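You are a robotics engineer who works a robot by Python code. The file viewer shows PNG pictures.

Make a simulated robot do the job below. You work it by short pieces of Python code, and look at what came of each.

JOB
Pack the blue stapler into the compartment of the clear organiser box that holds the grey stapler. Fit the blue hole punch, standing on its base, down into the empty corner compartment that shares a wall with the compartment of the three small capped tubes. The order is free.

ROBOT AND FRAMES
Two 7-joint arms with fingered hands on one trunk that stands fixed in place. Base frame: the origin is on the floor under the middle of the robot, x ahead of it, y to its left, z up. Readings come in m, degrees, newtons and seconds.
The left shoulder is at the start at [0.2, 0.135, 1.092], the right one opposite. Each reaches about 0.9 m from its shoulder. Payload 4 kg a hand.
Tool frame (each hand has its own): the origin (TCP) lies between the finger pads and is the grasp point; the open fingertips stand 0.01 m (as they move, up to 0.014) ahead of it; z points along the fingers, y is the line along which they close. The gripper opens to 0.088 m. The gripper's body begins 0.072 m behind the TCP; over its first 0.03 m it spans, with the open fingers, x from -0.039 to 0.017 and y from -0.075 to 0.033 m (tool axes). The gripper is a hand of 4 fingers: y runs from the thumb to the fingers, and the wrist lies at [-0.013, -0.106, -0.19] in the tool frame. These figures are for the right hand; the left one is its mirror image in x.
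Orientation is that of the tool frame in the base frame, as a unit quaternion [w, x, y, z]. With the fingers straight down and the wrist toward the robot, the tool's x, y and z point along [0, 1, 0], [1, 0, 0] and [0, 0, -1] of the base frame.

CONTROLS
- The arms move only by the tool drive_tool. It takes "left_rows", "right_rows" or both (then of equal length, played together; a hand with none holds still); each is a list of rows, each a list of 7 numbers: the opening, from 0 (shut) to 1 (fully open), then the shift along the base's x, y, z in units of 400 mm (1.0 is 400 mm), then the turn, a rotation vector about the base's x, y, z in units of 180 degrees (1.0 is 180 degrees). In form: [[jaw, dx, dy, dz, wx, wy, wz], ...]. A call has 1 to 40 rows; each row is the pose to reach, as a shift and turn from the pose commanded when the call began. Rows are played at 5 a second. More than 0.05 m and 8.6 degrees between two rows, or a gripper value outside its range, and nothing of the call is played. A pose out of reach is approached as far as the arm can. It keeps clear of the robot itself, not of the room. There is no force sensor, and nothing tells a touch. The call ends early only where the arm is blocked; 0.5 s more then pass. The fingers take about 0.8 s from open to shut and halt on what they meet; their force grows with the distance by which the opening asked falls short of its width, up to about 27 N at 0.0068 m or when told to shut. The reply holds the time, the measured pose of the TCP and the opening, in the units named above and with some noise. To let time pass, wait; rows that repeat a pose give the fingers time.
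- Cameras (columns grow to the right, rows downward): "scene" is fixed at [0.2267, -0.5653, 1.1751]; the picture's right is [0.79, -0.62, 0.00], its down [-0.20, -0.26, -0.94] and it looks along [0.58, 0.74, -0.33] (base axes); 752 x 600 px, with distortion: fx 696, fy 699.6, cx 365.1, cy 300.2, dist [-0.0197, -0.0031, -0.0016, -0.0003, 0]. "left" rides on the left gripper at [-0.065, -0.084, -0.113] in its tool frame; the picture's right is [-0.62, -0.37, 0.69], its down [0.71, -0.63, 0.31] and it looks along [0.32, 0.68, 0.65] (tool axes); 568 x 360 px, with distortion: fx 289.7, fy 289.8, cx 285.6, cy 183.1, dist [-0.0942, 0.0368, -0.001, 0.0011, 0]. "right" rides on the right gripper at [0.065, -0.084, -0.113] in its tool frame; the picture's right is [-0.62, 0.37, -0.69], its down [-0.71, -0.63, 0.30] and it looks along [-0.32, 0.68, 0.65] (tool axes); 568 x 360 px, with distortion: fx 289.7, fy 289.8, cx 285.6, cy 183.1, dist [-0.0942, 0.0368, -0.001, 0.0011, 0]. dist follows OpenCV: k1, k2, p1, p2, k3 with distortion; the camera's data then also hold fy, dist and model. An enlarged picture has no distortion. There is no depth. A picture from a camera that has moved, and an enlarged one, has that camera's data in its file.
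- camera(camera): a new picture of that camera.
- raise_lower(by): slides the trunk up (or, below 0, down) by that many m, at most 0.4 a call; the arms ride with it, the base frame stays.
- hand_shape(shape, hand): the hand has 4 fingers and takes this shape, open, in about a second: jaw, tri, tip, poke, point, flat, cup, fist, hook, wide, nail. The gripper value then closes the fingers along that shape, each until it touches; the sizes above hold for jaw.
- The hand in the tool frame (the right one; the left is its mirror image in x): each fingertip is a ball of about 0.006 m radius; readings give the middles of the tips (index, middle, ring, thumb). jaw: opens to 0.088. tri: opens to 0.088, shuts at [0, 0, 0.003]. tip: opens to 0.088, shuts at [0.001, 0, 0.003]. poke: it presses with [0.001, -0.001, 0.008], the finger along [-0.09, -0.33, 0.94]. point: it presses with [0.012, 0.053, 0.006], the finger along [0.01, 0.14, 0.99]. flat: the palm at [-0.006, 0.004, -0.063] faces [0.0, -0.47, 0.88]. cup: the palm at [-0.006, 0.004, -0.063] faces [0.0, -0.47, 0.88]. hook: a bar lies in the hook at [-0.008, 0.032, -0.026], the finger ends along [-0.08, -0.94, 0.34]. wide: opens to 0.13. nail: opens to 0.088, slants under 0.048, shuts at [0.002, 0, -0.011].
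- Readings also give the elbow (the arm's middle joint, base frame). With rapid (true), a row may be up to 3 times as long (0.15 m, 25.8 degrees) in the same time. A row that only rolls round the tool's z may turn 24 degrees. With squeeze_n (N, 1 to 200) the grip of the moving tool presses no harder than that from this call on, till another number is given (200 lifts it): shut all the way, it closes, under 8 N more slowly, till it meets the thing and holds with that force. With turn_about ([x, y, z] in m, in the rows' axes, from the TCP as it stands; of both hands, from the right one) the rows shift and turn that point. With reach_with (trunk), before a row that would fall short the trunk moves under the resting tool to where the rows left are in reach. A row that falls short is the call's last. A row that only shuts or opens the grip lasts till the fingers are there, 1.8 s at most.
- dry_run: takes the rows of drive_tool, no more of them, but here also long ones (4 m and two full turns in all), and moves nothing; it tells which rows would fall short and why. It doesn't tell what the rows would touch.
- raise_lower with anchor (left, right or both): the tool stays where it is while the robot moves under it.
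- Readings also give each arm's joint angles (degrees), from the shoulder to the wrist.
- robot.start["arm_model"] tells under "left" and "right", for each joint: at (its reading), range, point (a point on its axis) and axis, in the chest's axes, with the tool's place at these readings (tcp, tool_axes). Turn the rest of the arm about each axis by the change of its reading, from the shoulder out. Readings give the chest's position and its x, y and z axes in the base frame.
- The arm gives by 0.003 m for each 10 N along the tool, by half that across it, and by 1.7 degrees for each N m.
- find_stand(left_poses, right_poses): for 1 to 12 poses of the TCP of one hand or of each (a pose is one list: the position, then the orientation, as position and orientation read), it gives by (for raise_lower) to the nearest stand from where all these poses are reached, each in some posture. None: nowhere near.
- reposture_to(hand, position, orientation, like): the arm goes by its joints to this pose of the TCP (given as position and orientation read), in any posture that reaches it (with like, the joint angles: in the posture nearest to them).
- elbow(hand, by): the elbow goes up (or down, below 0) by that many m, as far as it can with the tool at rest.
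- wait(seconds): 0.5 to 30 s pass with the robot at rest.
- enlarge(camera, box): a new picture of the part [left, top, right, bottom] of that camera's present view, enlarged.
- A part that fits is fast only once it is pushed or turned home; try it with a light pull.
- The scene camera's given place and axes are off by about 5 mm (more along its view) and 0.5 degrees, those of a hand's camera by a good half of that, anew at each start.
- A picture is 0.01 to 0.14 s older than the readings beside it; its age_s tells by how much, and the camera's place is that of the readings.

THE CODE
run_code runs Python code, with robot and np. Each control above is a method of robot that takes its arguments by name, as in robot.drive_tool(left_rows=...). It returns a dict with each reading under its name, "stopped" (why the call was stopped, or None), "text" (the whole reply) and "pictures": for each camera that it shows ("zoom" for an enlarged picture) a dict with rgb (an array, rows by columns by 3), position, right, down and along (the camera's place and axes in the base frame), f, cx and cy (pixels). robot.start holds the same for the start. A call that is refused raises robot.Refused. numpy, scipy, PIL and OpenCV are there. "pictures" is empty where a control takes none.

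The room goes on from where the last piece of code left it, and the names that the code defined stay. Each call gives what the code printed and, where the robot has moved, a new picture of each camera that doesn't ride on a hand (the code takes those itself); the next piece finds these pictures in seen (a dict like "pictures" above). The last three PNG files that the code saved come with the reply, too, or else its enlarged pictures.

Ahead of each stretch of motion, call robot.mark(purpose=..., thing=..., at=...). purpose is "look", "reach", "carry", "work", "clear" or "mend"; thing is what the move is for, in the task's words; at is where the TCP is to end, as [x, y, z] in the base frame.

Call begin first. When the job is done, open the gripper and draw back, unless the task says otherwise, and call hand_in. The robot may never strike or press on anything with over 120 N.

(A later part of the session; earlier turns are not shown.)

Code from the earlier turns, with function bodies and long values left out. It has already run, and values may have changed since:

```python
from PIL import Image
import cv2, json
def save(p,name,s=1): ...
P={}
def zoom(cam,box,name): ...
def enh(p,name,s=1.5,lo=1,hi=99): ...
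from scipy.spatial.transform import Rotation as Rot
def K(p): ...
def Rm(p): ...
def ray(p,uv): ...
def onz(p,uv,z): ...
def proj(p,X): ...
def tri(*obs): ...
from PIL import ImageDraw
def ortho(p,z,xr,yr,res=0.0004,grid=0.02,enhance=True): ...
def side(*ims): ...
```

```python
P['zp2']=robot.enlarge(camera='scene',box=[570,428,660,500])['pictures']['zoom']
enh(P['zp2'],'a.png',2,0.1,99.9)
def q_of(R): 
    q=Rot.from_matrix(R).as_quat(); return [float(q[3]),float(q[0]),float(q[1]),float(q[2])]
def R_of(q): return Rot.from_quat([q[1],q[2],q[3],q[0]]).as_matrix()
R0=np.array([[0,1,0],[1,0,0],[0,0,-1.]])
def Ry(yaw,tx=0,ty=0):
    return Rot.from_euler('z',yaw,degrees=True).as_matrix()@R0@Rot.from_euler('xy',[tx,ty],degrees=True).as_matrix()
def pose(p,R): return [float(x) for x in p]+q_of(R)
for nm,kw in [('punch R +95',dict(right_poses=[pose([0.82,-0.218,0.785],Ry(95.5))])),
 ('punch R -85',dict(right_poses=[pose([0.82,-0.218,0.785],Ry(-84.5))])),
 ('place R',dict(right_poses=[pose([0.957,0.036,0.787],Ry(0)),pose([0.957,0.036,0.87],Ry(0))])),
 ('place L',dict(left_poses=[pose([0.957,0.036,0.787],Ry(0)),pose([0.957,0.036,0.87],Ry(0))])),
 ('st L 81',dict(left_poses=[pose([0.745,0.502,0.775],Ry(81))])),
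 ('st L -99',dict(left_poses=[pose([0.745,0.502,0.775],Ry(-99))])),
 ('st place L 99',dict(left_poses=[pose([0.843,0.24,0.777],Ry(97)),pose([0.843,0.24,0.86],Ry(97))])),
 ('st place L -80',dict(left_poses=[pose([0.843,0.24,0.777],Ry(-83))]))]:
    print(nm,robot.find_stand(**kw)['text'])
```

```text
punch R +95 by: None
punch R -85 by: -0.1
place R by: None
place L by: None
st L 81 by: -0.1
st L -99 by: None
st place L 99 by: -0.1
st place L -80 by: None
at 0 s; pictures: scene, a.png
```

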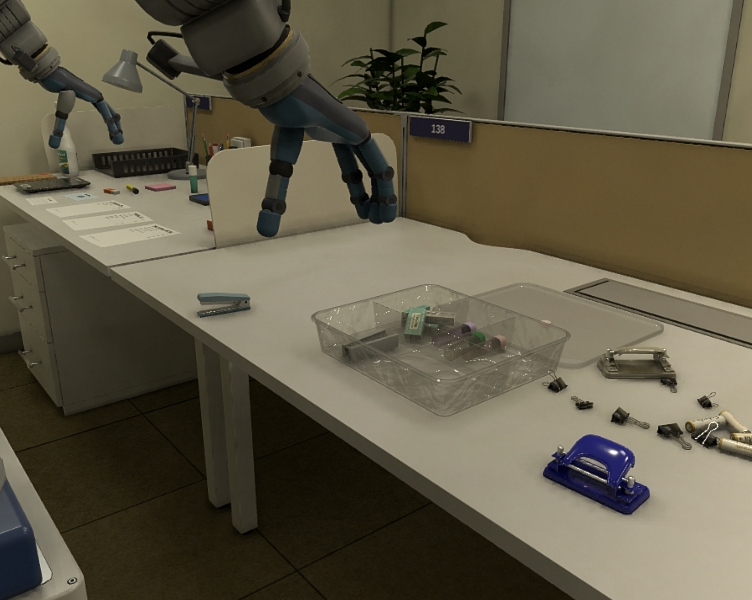

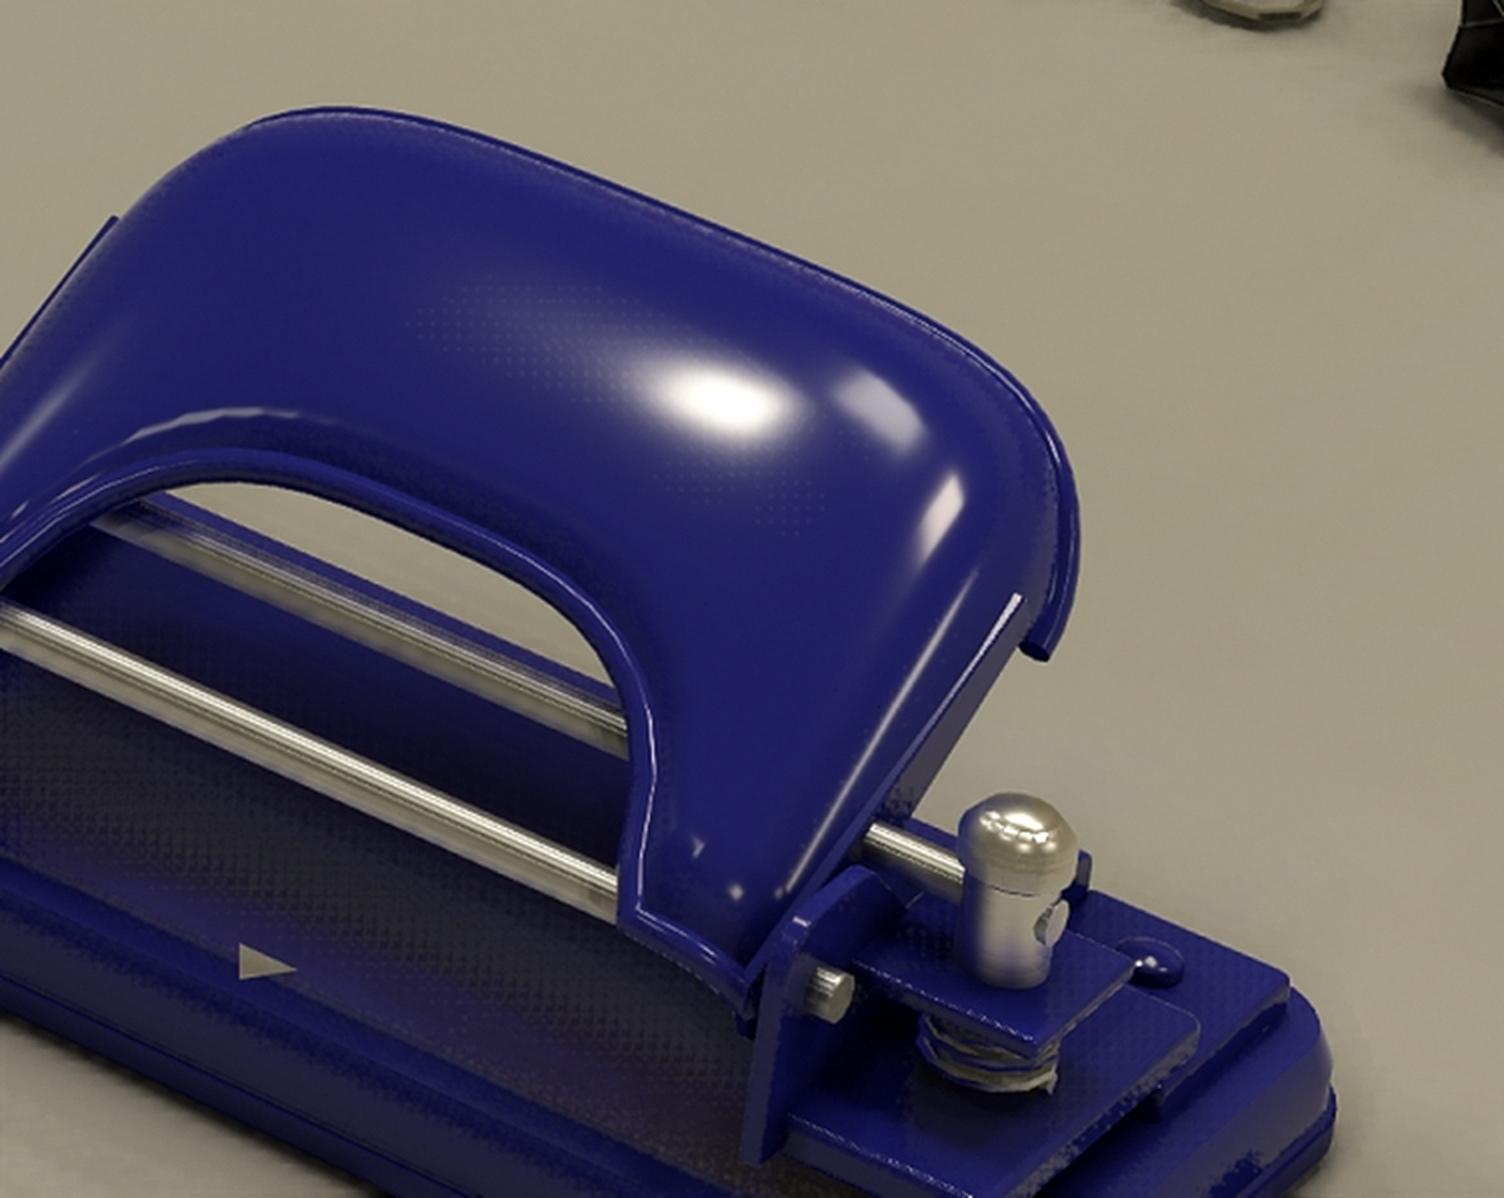

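```python
W={'right':np.array([-0.013,-0.106,-0.19]),'left':np.array([0.013,-0.106,-0.19])}
S={'right':np.array([0.2,-0.135]),'left':np.array([0.2,0.135])}
for hand in ['right','left']:
  for tx,ty in [(0,0),(-3,0),(-6,0),(-10,0),(0,20),(0,-20),(0,35),(0,-35),(-4,20),(-4,-20)]:
    R=Ry(0,tx,ty);p=np.array([0.957,0.036,0.787]);w=p+R@W[hand]
    r=robot.find_stand(**{hand+'_poses':[pose(p,R)]})
    print(hand,tx,ty,'z',R[:,2],'wrist',w,'d %.3f'%np.linalg.norm(w[:2]-S[hand]),r['text'])
print('L tip corner',tri((P['zp'],(261,143)),(P['rp2'],(650/2.5,207/2.5))))
print('R flap',tri((P['zp'],(558,267)),(P['rp2'],(975/2.5,505/2.5))))
print('L leg in',tri((P['zp'],(205,272)),(P['rp2'],(565/2.5,452/2.5))))
print('R leg in',tri((P['zp'],(427,373)),(P['rp2'],(803/2.5,680/2.5))))
print('R leg out',tri((P['zp'],(468,397)),(P['rp2'],(835/2.5,702/2.5))))
```

```text
right 0 0 z [ 0.  0. -1.] wrist [0.851 0.023 0.977] d 0.670 by: None
right -3 0 z [ 0.0523  0.     -0.9986] wrist [0.8412 0.023  0.9712] d 0.660 by: None
right -6 0 z [ 0.1045  0.     -0.9945] wrist [0.8317 0.023  0.9649] d 0.651 by: None
right -10 0 z [ 0.1736  0.     -0.9848] wrist [0.8196 0.023  0.9557] d 0.639 by: -0.1
right 0 20 z [ 0.      0.342  -0.9397] wrist [ 0.851  -0.0412  0.9611] d 0.658 by: None
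right 0 -20 z [ 0.     -0.342  -0.9397] wrist [0.851  0.0888 0.97  ] d 0.688 by: None
right 0 35 z [ 0.      0.5736 -0.8192] wrist [ 0.851  -0.0836  0.9352] d 0.653 by: None
right 0 -35 z [ 0.     -0.5736 -0.8192] wrist [0.851  0.1343 0.9501] d 0.705 by: None
right -4 20 z [ 0.0698  0.3412 -0.9374] wrist [ 0.838  -0.0385  0.9537] d 0.645 by: -0.1
right -4 -20 z [ 0.0698 -0.3412 -0.9374] wrist [0.838  0.0861 0.9626] d 0.675 by: None
left 0 0 z [ 0.  0. -1.] wrist [0.851 0.049 0.977] d 0.657 by: None
left -3 0 z [ 0.0523  0.     -0.9986] wrist [0.8412 0.049  0.9712] d 0.647 by: -0.1
left -6 0 z [ 0.1045  0.     -0.9945] wrist [0.8317 0.049  0.9649] d 0.638 by: -0.1
left -10 0 z [ 0.1736  0.     -0.9848] wrist [0.8196 0.049  0.9557] d 0.626 by: -0.1
left 0 20 z [ 0.      0.342  -0.9397] wrist [ 0.851  -0.0168  0.97  ] d 0.668 by: None
left 0 -20 z [ 0.     -0.342  -0.9397] wrist [0.851  0.1132 0.9611] d 0.651 by: None
left 0 35 z [ 0.      0.5736 -0.8192] wrist [ 0.851  -0.0623  0.9501] d 0.680 by: None
left 0 -35 z [ 0.     -0.5736 -0.8192] wrist [0.851  0.1556 0.9352] d 0.651 by: None
left -4 20 z [ 0.0698  0.3412 -0.9374] wrist [ 0.838  -0.0141  0.9626] d 0.655 by: None
left -4 -20 z [ 0.0698 -0.3412 -0.9374] wrist [0.838  0.1105 0.9537] d 0.638 by: -0.1
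L tip corner (array([ 0.8189, -0.1841,  0.779 ]), array([0.0002, 0.0002]))
R flap (array([ 0.8242, -0.2478,  0.7807]), array([0.001, 0.001]))
L leg in (array([ 0.787 , -0.1965,  0.7687]), array([0.0013, 0.0013]))
R leg in (array([ 0.7901, -0.2437,  0.7692]), array([0.001, 0.001]))
R leg out (array([ 0.7933, -0.2508,  0.7667]), array([0.0012, 0.0012]))
at 0 s; pictures: scene
```

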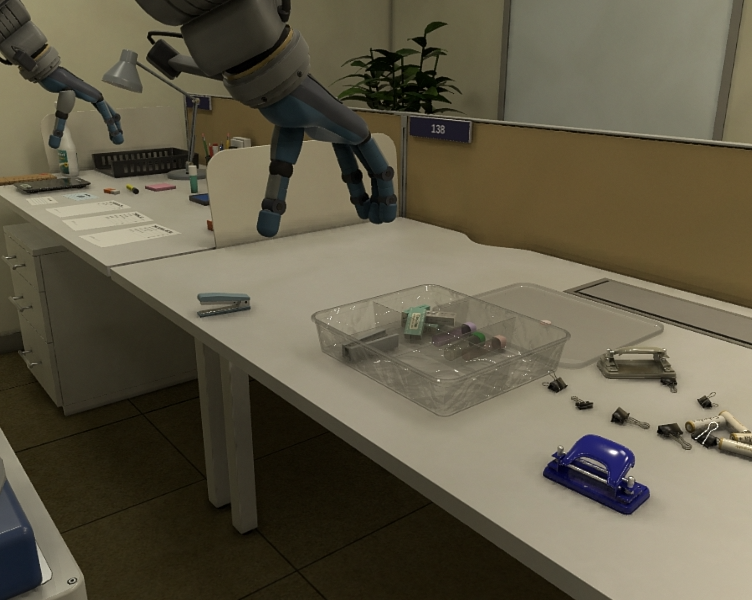

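```python
cur={'left':(np.array([0.5823,0.6234,1.0456]),R_of(robot.start['left_orientation'])),'right':(np.array([0.5512,-0.0933,1.0476]),R_of(robot.start['right_orientation']))}
def row(hand,jaw,p,R):
    p0,Rc=cur[hand]
    return [float(jaw)]+[float(x) for x in (np.array(p)-p0)/0.4]+[float(x) for x in Rot.from_matrix(R@Rc.T).as_rotvec()/np.pi]
for tx,ty in [(0,0),(-3,0),(-6,0),(0,20),(0,30)]:
    rows=[row('right',1,[0.82,-0.218,0.785+0.12],Ry(-84.5,tx,ty)),row('right',1,[0.82,-0.218,0.87+0.12],Ry(-84.5,tx,ty)),row('right',1,[0.957,0.036,0.87+0.12],Ry(0,tx,ty)),row('right',1,[0.957,0.036,0.785+0.12],Ry(0,tx,ty))]
    print(tx,ty,robot.dry_run(right_rows=rows)['text'])
for tx,ty in [(0,0),(0,20),(0,30)]:
    rows=[row('right',1,[0.82,-0.218,0.785+0.12],Ry(95.5,tx,ty)),row('right',1,[0.82,-0.218,0.87+0.12],Ry(95.5,tx,ty)),row('right',1,[0.957,0.036,0.87+0.12],Ry(0,tx,ty)),row('right',1,[0.957,0.036,0.785+0.12],Ry(0,tx,ty))]
    print('+95',tx,ty,robot.dry_run(right_rows=rows)['text'])
```

```text
0 0 every row is in reach
right fingertips at the last pose, as now bent (base frame): [[1.005, 0.041, 0.904], [1.006, 0.027, 0.903], [1.006, 0.013, 0.906], [0.906, 0.036, 0.905]]
-3 0 every row is in reach
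right fingertips at the last pose, as now bent (base frame): [[1.006, 0.041, 0.907], [1.007, 0.027, 0.906], [1.006, 0.013, 0.909], [0.907, 0.036, 0.902]]
-6 0 every row is in reach
right fingertips at the last pose, as now bent (base frame): [[1.005, 0.041, 0.909], [1.007, 0.027, 0.908], [1.006, 0.013, 0.911], [0.907, 0.036, 0.9]]
0 20 every row is in reach
right fingertips at the last pose, as now bent (base frame): [[1.005, 0.041, 0.906], [1.006, 0.028, 0.9], [1.006, 0.014, 0.898], [0.906, 0.036, 0.905]]
0 30 every row is in reach
right fingertips at the last pose, as now bent (base frame): [[1.005, 0.041, 0.907], [1.006, 0.03, 0.899], [1.006, 0.016, 0.895], [0.906, 0.036, 0.905]]
+95 0 0 every row is in reach
right fingertips at the last pose, as now bent (base frame): [[1.005, 0.041, 0.904], [1.006, 0.027, 0.903], [1.006, 0.013, 0.906], [0.906, 0.036, 0.905]]
+95 0 20 right hand would fall short: row 1, 2, 3 (row 1: the arm is stretched; short by 0.031 m and 9.0 degrees; another posture of the arm reaches the last pose; with reach_with the robot looks for a place from which the rows are in reach)
right fingertips at the last pose, as now bent (base frame): [[1.005, 0.041, 0.906], [1.006, 0.028, 0.9], [1.006, 0.014, 0.898], [0.906, 0.036, 0.905]]
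+95 0 30 right hand would fall short: row 1, 2, 3 (row 1: the arm is stretched; short by 0.047 m and 14.0 degrees; another posture of the arm reaches the last pose; with reach_with the robot looks for a place from which the rows are in reach)
right fingertips at the last pose, as now bent (base frame): [[1.005, 0.041, 0.907], [1.006, 0.03, 0.899], [1.006, 0.016, 0.895], [0.906, 0.036, 0.905]]
at 0 s; pictures: scene
```

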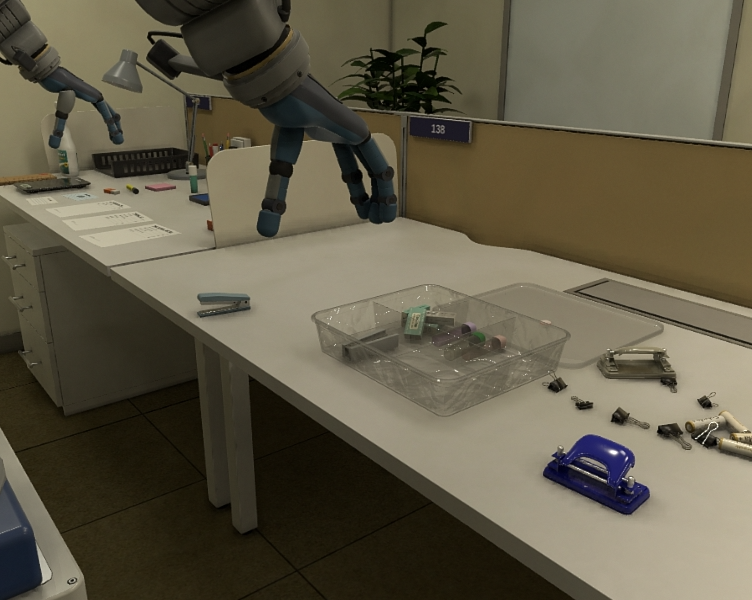

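```python
from scipy.spatial.transform import Slerp
from scipy.interpolate import PchipInterpolator
last={}
def show(r,hands=('left','right')):
    last.update(r)
    print('t',r.get('clock'),'stopped',r['stopped'])
    for h in hands:
        R=R_of(r[h+'_orientation'])
        print(h,r[h+'_position'],'w',r[h+'_width'],'y',R[:,1],'z',R[:,2],'\n  tips',r[h+'_fingertips'],'\n  q',r[h+'_joint angles'],'cmd',cur[h][0])
    print('chest',r['chest position'])
def sync(r):
    for h in ('left','right'): cur[h]=(np.array(r[h+'_position']),R_of(r[h+'_orientation']))
jaw={'left':1.0,'right':1.0}
def plan(hand,wps,step=0.035,astep=6.5,n=None):
    # wps: (p,R,jaw); smooth path through them, eased at both ends
    p0,Rc=cur[hand]
    V=np.array([[jaw[hand],*p0,0,0,0]]+[[j,*p,*Rot.from_matrix(R@Rc.T).as_rotvec()] for p,R,j in wps],float)
    seg=[max(np.linalg.norm(b[1:4]-a[1:4])/step,np.degrees(np.linalg.norm(b[4:]-a[4:]))/astep,1e-3) for a,b in zip(V[:-1],V[1:])]
    s=np.r_[0,np.cumsum(seg)]
    f=PchipInterpolator(s,V,axis=0)
    N=n or max(2,int(np.ceil(s[-1]*1.2)))
    while True:
        t=np.arange(1,N+1)/N; e=0.5*t+0.5*(3*t*t-2*t**3)
        X=f(e*s[-1]); Y=np.vstack([V[0],X]); D=np.diff(Y,axis=0)
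        if np.linalg.norm(D[:,1:4],axis=1).max()<0.048 and np.degrees(np.linalg.norm(D[:,4:],axis=1)).max()<8.3: break
        N+=1
    return [[float(np.clip(x[0],0,1)),*map(float,(x[1:4]-p0)/0.4),*map(float,x[4:]/np.pi)] for x in X]
def go(hand,wps,step=0.035,astep=6.5,n=None,dry=False,**kw):
    rows=plan(hand,wps,step,astep,n)
    if dry: print(len(rows),robot.dry_run(**{hand+'_rows':rows})['text']);return
    r=robot.drive_tool(**{hand+'_rows':rows},**kw)
    cur[hand]=(np.array(wps[-1][0],float),wps[-1][1]);jaw[hand]=wps[-1][2]
    show(r,(hand,))
    if r['stopped']: print(r['text'])
    return r
def snap(cam,name):
    P[name]=robot.camera(camera=cam)['pictures'][cam];return P[name]
RP=Ry(-84.5,-2,18)
robot.mark(purpose='reach',thing='blue hole punch',at=[0.815,-0.218,0.85])
r=robot.raise_lower(by=-0.10)
r=robot.hand_shape(shape='tri',hand='right');sync(r);show(r)
snap('right','r1');snap('left','l1')
zoom('right',[200,120,380,280],'r1p');zoom('right',[60,0,330,170],'r1b');zoom('left',[390,40,550,180],'l1s')
go('right',[([0.815,-0.218,0.85],RP,0.9)],dry=True)
save(P['r1'],'a.png',2);save(P['l1'],'b.png',2)
```

```text
t 2.6 stopped None
left [0.5824, 0.6229, 0.9461] w 0.0878 y [ 1.     -0.     -0.0014] z [-0.0014 -0.0014 -1.    ] 
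  tips [[-0.0056, 0.0487, 0.003], [0.0094, 0.049, 0.0025], [0.0237, 0.0494, -0.0002], [-0.0005, -0.0498, 0.0006]] 
  q [58.6, 41.6, -4.3, 73.7, 44.6, 54.2, -85.0] cmd [0.5824 0.6229 0.9461]
right [0.5521, -0.0933, 0.9486] w 0.0863 y [ 1.      0.     -0.0014] z [-0.0014  0.0014 -1.    ] 
  tips [[0.0071, 0.0485, 0.0022], [-0.0073, 0.0503, 0.0025], [-0.0211, -0.0057, -0.042], [-0.0007, -0.0502, 0.0014]] 
  q [10.0, -4.5, 16.0, 143.5, -32.7, 4.8, 38.1] cmd [ 0.5521 -0.0933  0.9486]
chest [0.2013, -0.0002, 0.9938]
16 every row is in reach
right fingertips at the last pose, as now bent (base frame): [[0.825, -0.266, 0.852], [0.812, -0.269, 0.847], [0.78, -0.214, 0.883], [0.81, -0.168, 0.847]]
at 3 s; pictures: scene, l1s.png, a.png, b.png
```

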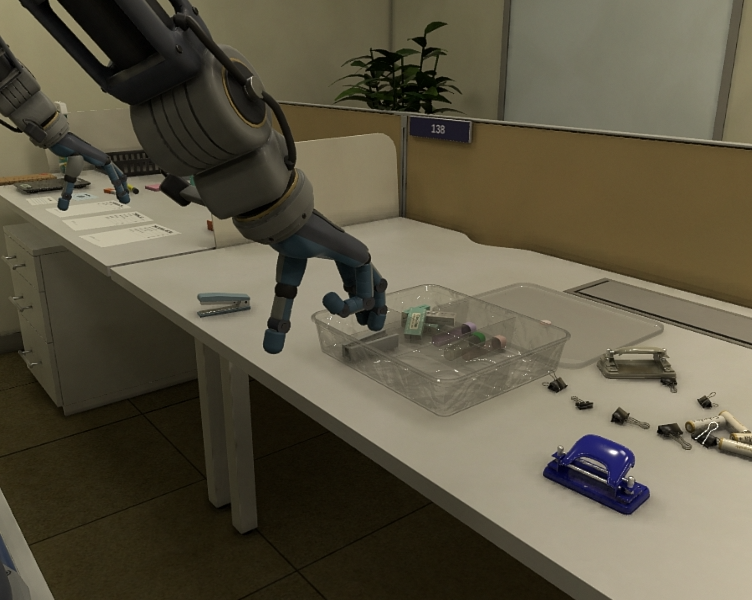

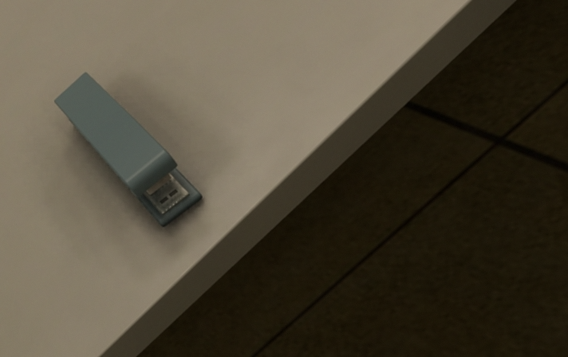

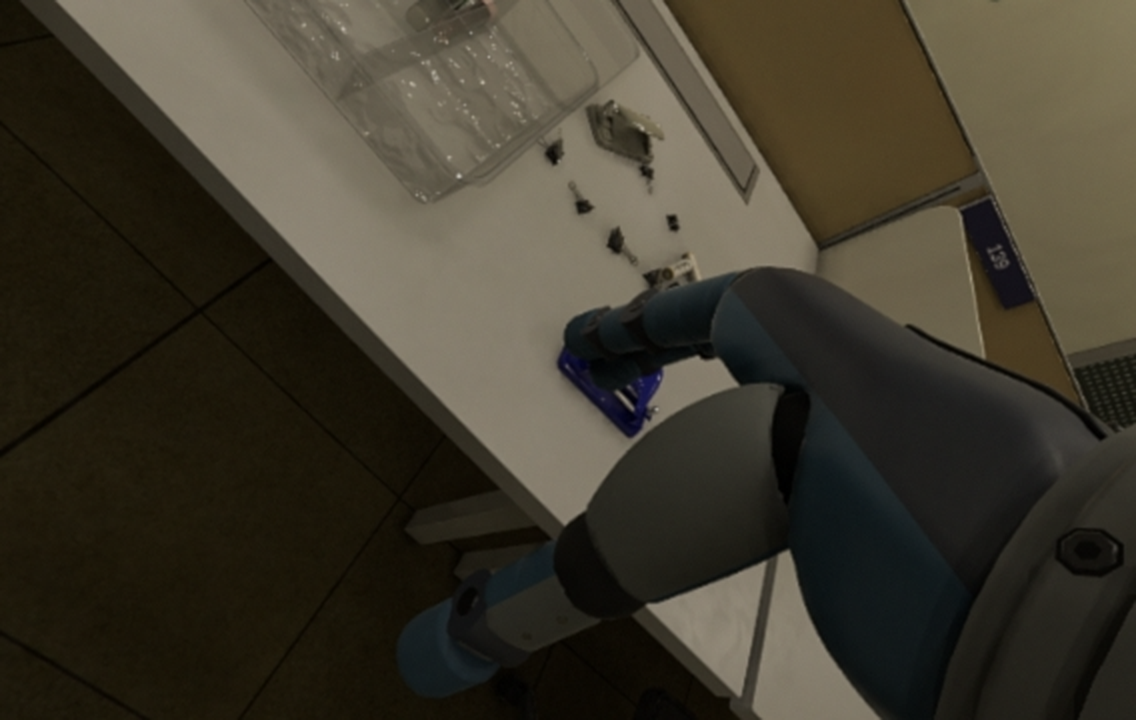

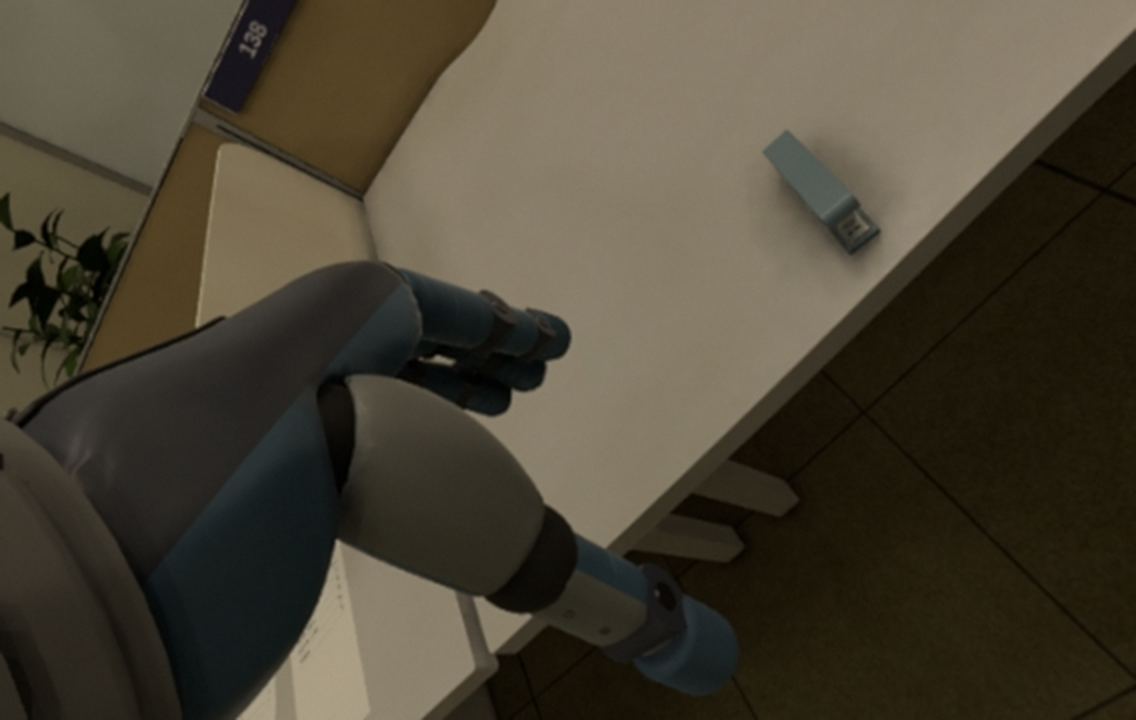

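```python
go('right',[([0.76,-0.20,0.89],Ry(-68,-2,14),0.95),([0.822,-0.217,0.835],RP,0.92)])
snap('right','r2');save(P['r2'],'a.png',2)
zoom('scene',[510,350,690,530],'zp3')
```

```text
t 7.0 stopped None
right [0.8196, -0.2167, 0.8339] w 0.0782 y [ 0.0854 -0.9957  0.0357] z [ 0.3069 -0.0078 -0.9517] 
  tips [[0.007, 0.0455, 0.0027], [-0.0075, 0.0471, 0.0034], [-0.0217, -0.0062, -0.0461], [-0.0004, -0.0474, 0.0019]] 
  q [10.6, 48.8, 20.1, 88.5, -76.0, 54.5, 145.5] cmd [ 0.822 -0.217  0.835]
chest [0.2014, -0.0004, 0.9918]
at 7 s; pictures: scene, a.png, zp3.png
```

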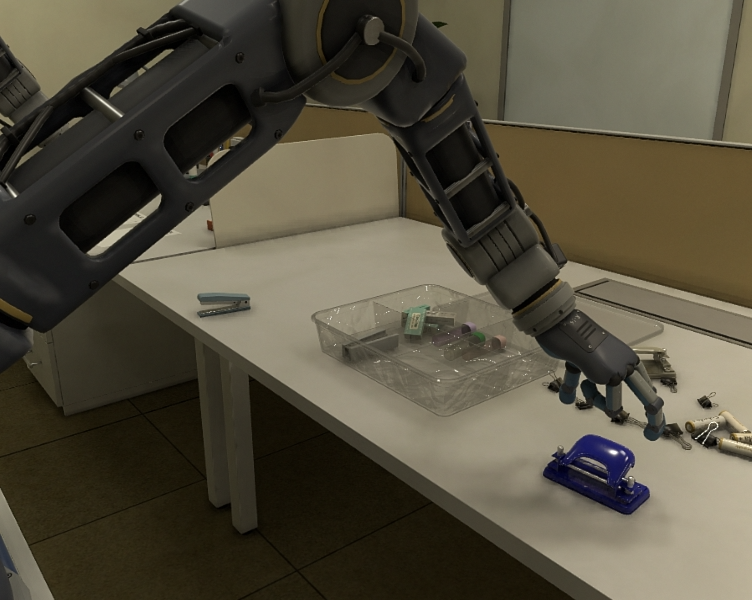

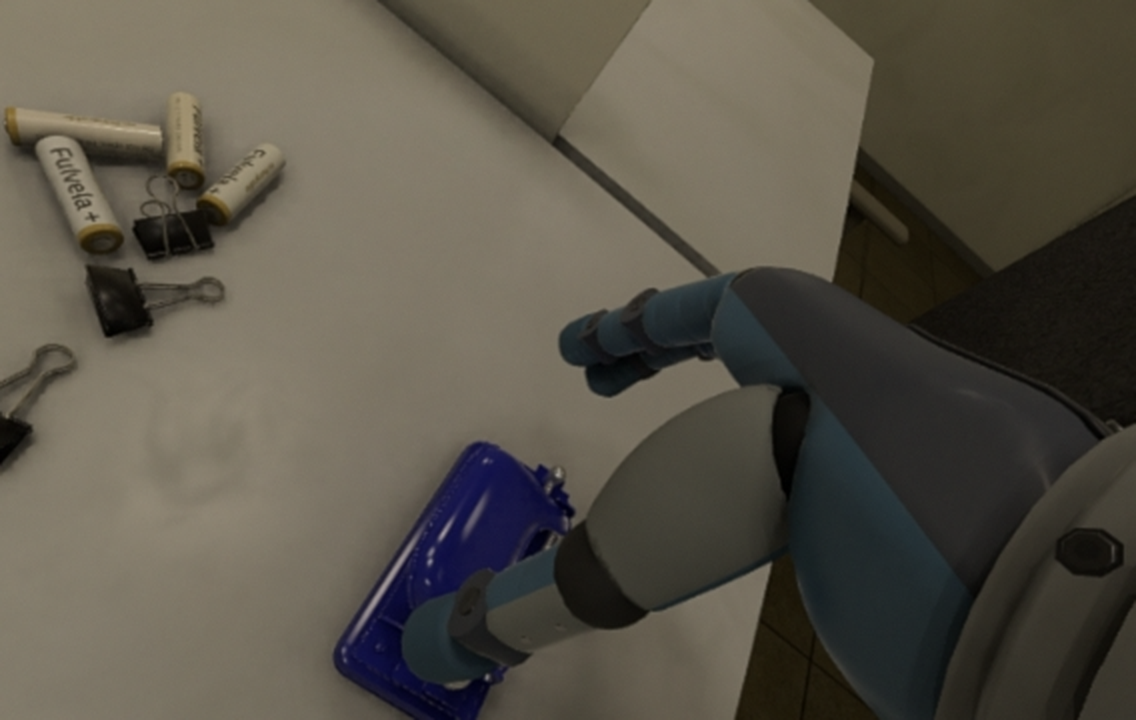

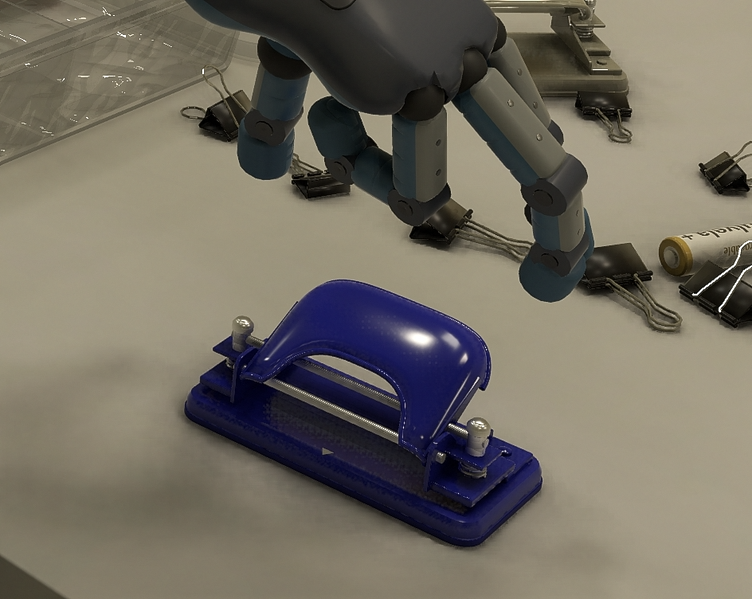

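```python
zoom('right',[160,205,320,360],'r2p');enh(P['r2p'],'a.png',2.5,0.1,99.9)
zoom('right',[0,30,170,240],'r2c');enh(P['r2c'],'b.png',2.5,0.1,99.9)
zoom('scene',[640,380,752,470],'zc');enh(P['zc'],'c.png',1.5,0.1,99.9)
r=robot.camera(camera='right');print(r.keys())
print(r['text'])
```

```text
dict_keys(['stopped', 'text', 'taken', 'pictures'])
taken
at 7 s; pictures: b.png, zc.png, c.png
```

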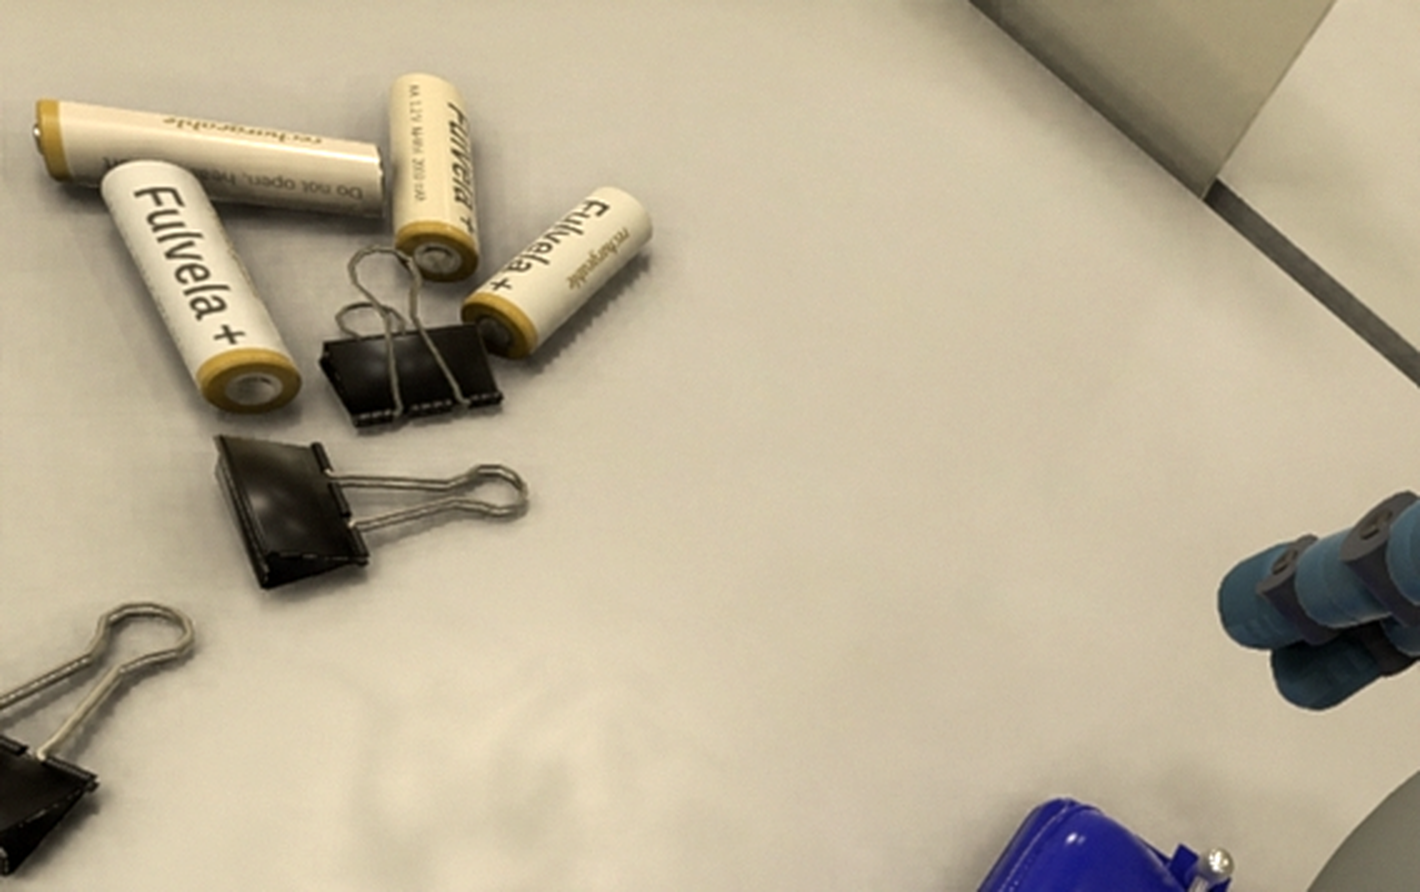

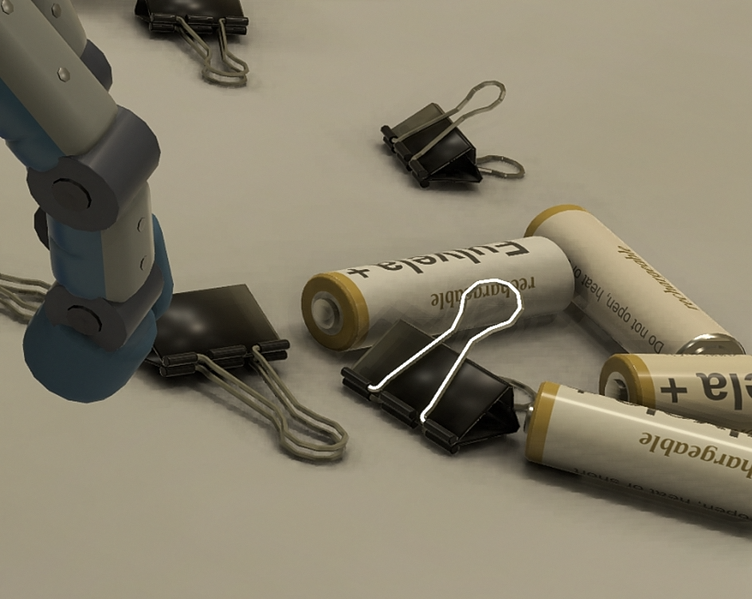

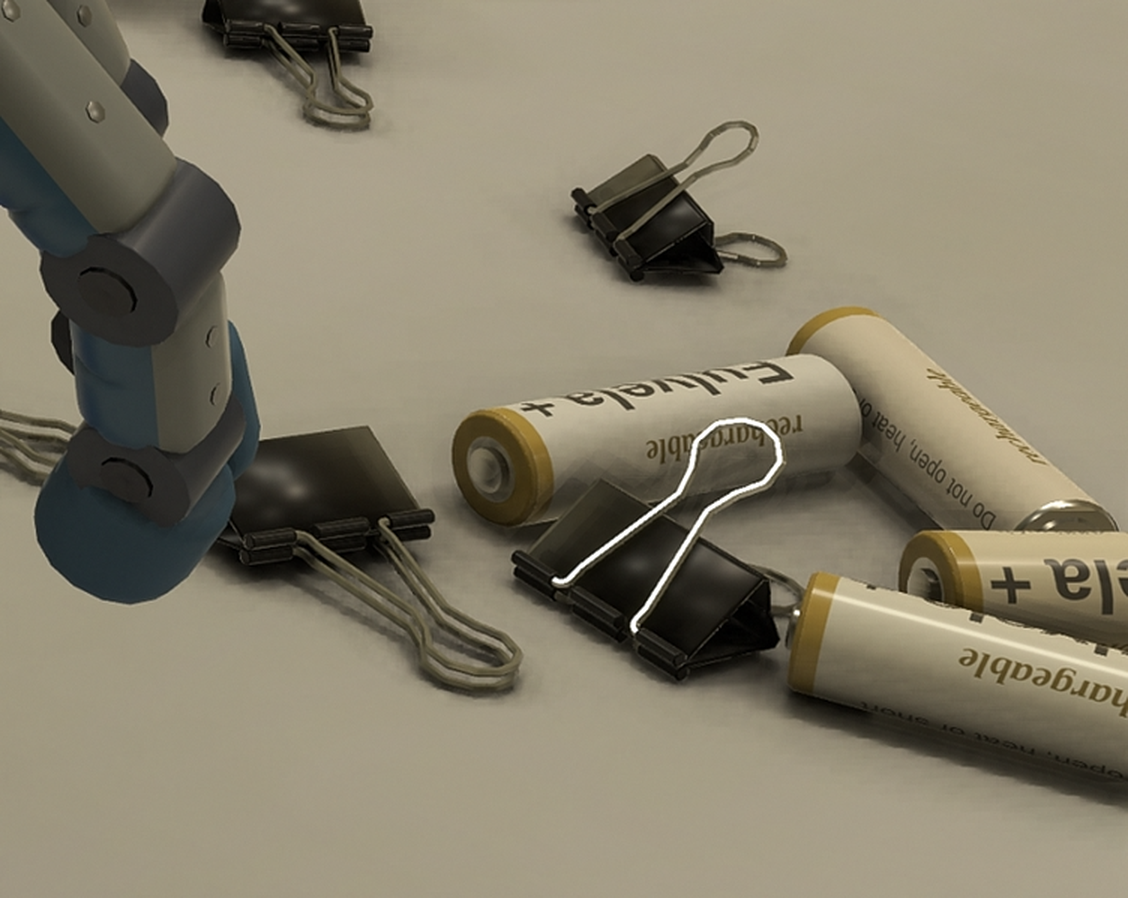

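View /workdir/runs/start0/a.png

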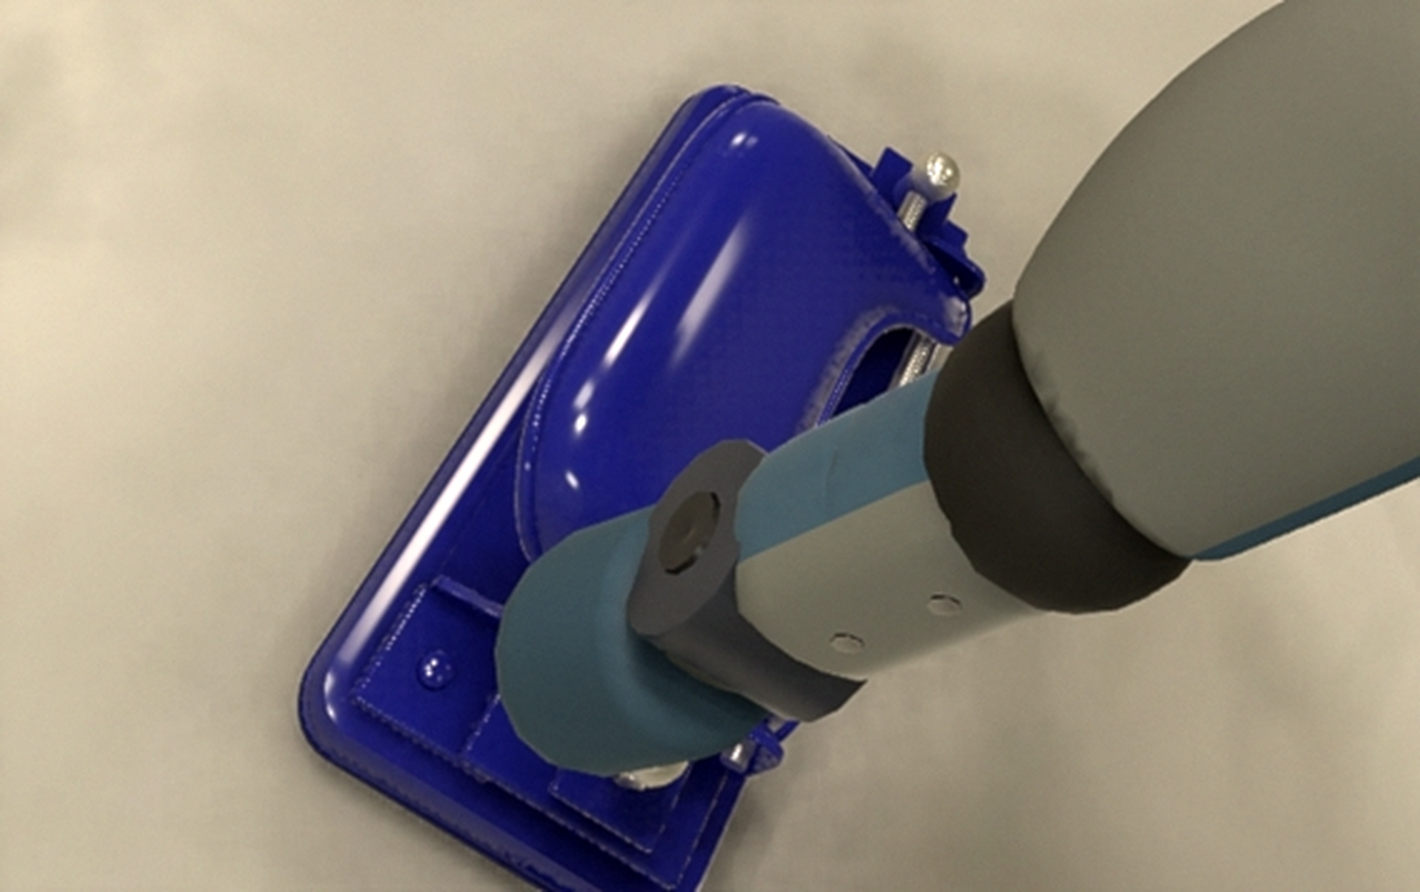

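```python
def zoom(cam,box,name):
    P[name]=robot.enlarge(camera=cam,box=box)['pictures']['zoom']; return P[name]
enh(P['r1p'],'b.png',2.5,0.1,99.9);enh(P['r1b'],'c.png',2.5,0.1,99.9);enh(P['rb'],'d.png',2.5,0.1,99.9)
for k in ['r2','r2p','r2c']: print(k,P[k]['position'],P[k]['along'],P[k]['right'])
```

```text
r2 [ 0.8383 -0.1263  0.9595] [-0.0485 -0.7162 -0.6962] [-0.7699 -0.4172  0.4829]
r2p [ 0.8383 -0.1263  0.9595] [-0.0485 -0.7162 -0.6962] [-0.7699 -0.4172  0.4829]
r2c [ 0.8383 -0.1263  0.9595] [-0.0485 -0.7162 -0.6962] [-0.7699 -0.4172  0.4829]
at 7 s; pictures: b.png, c.png, d.png
```

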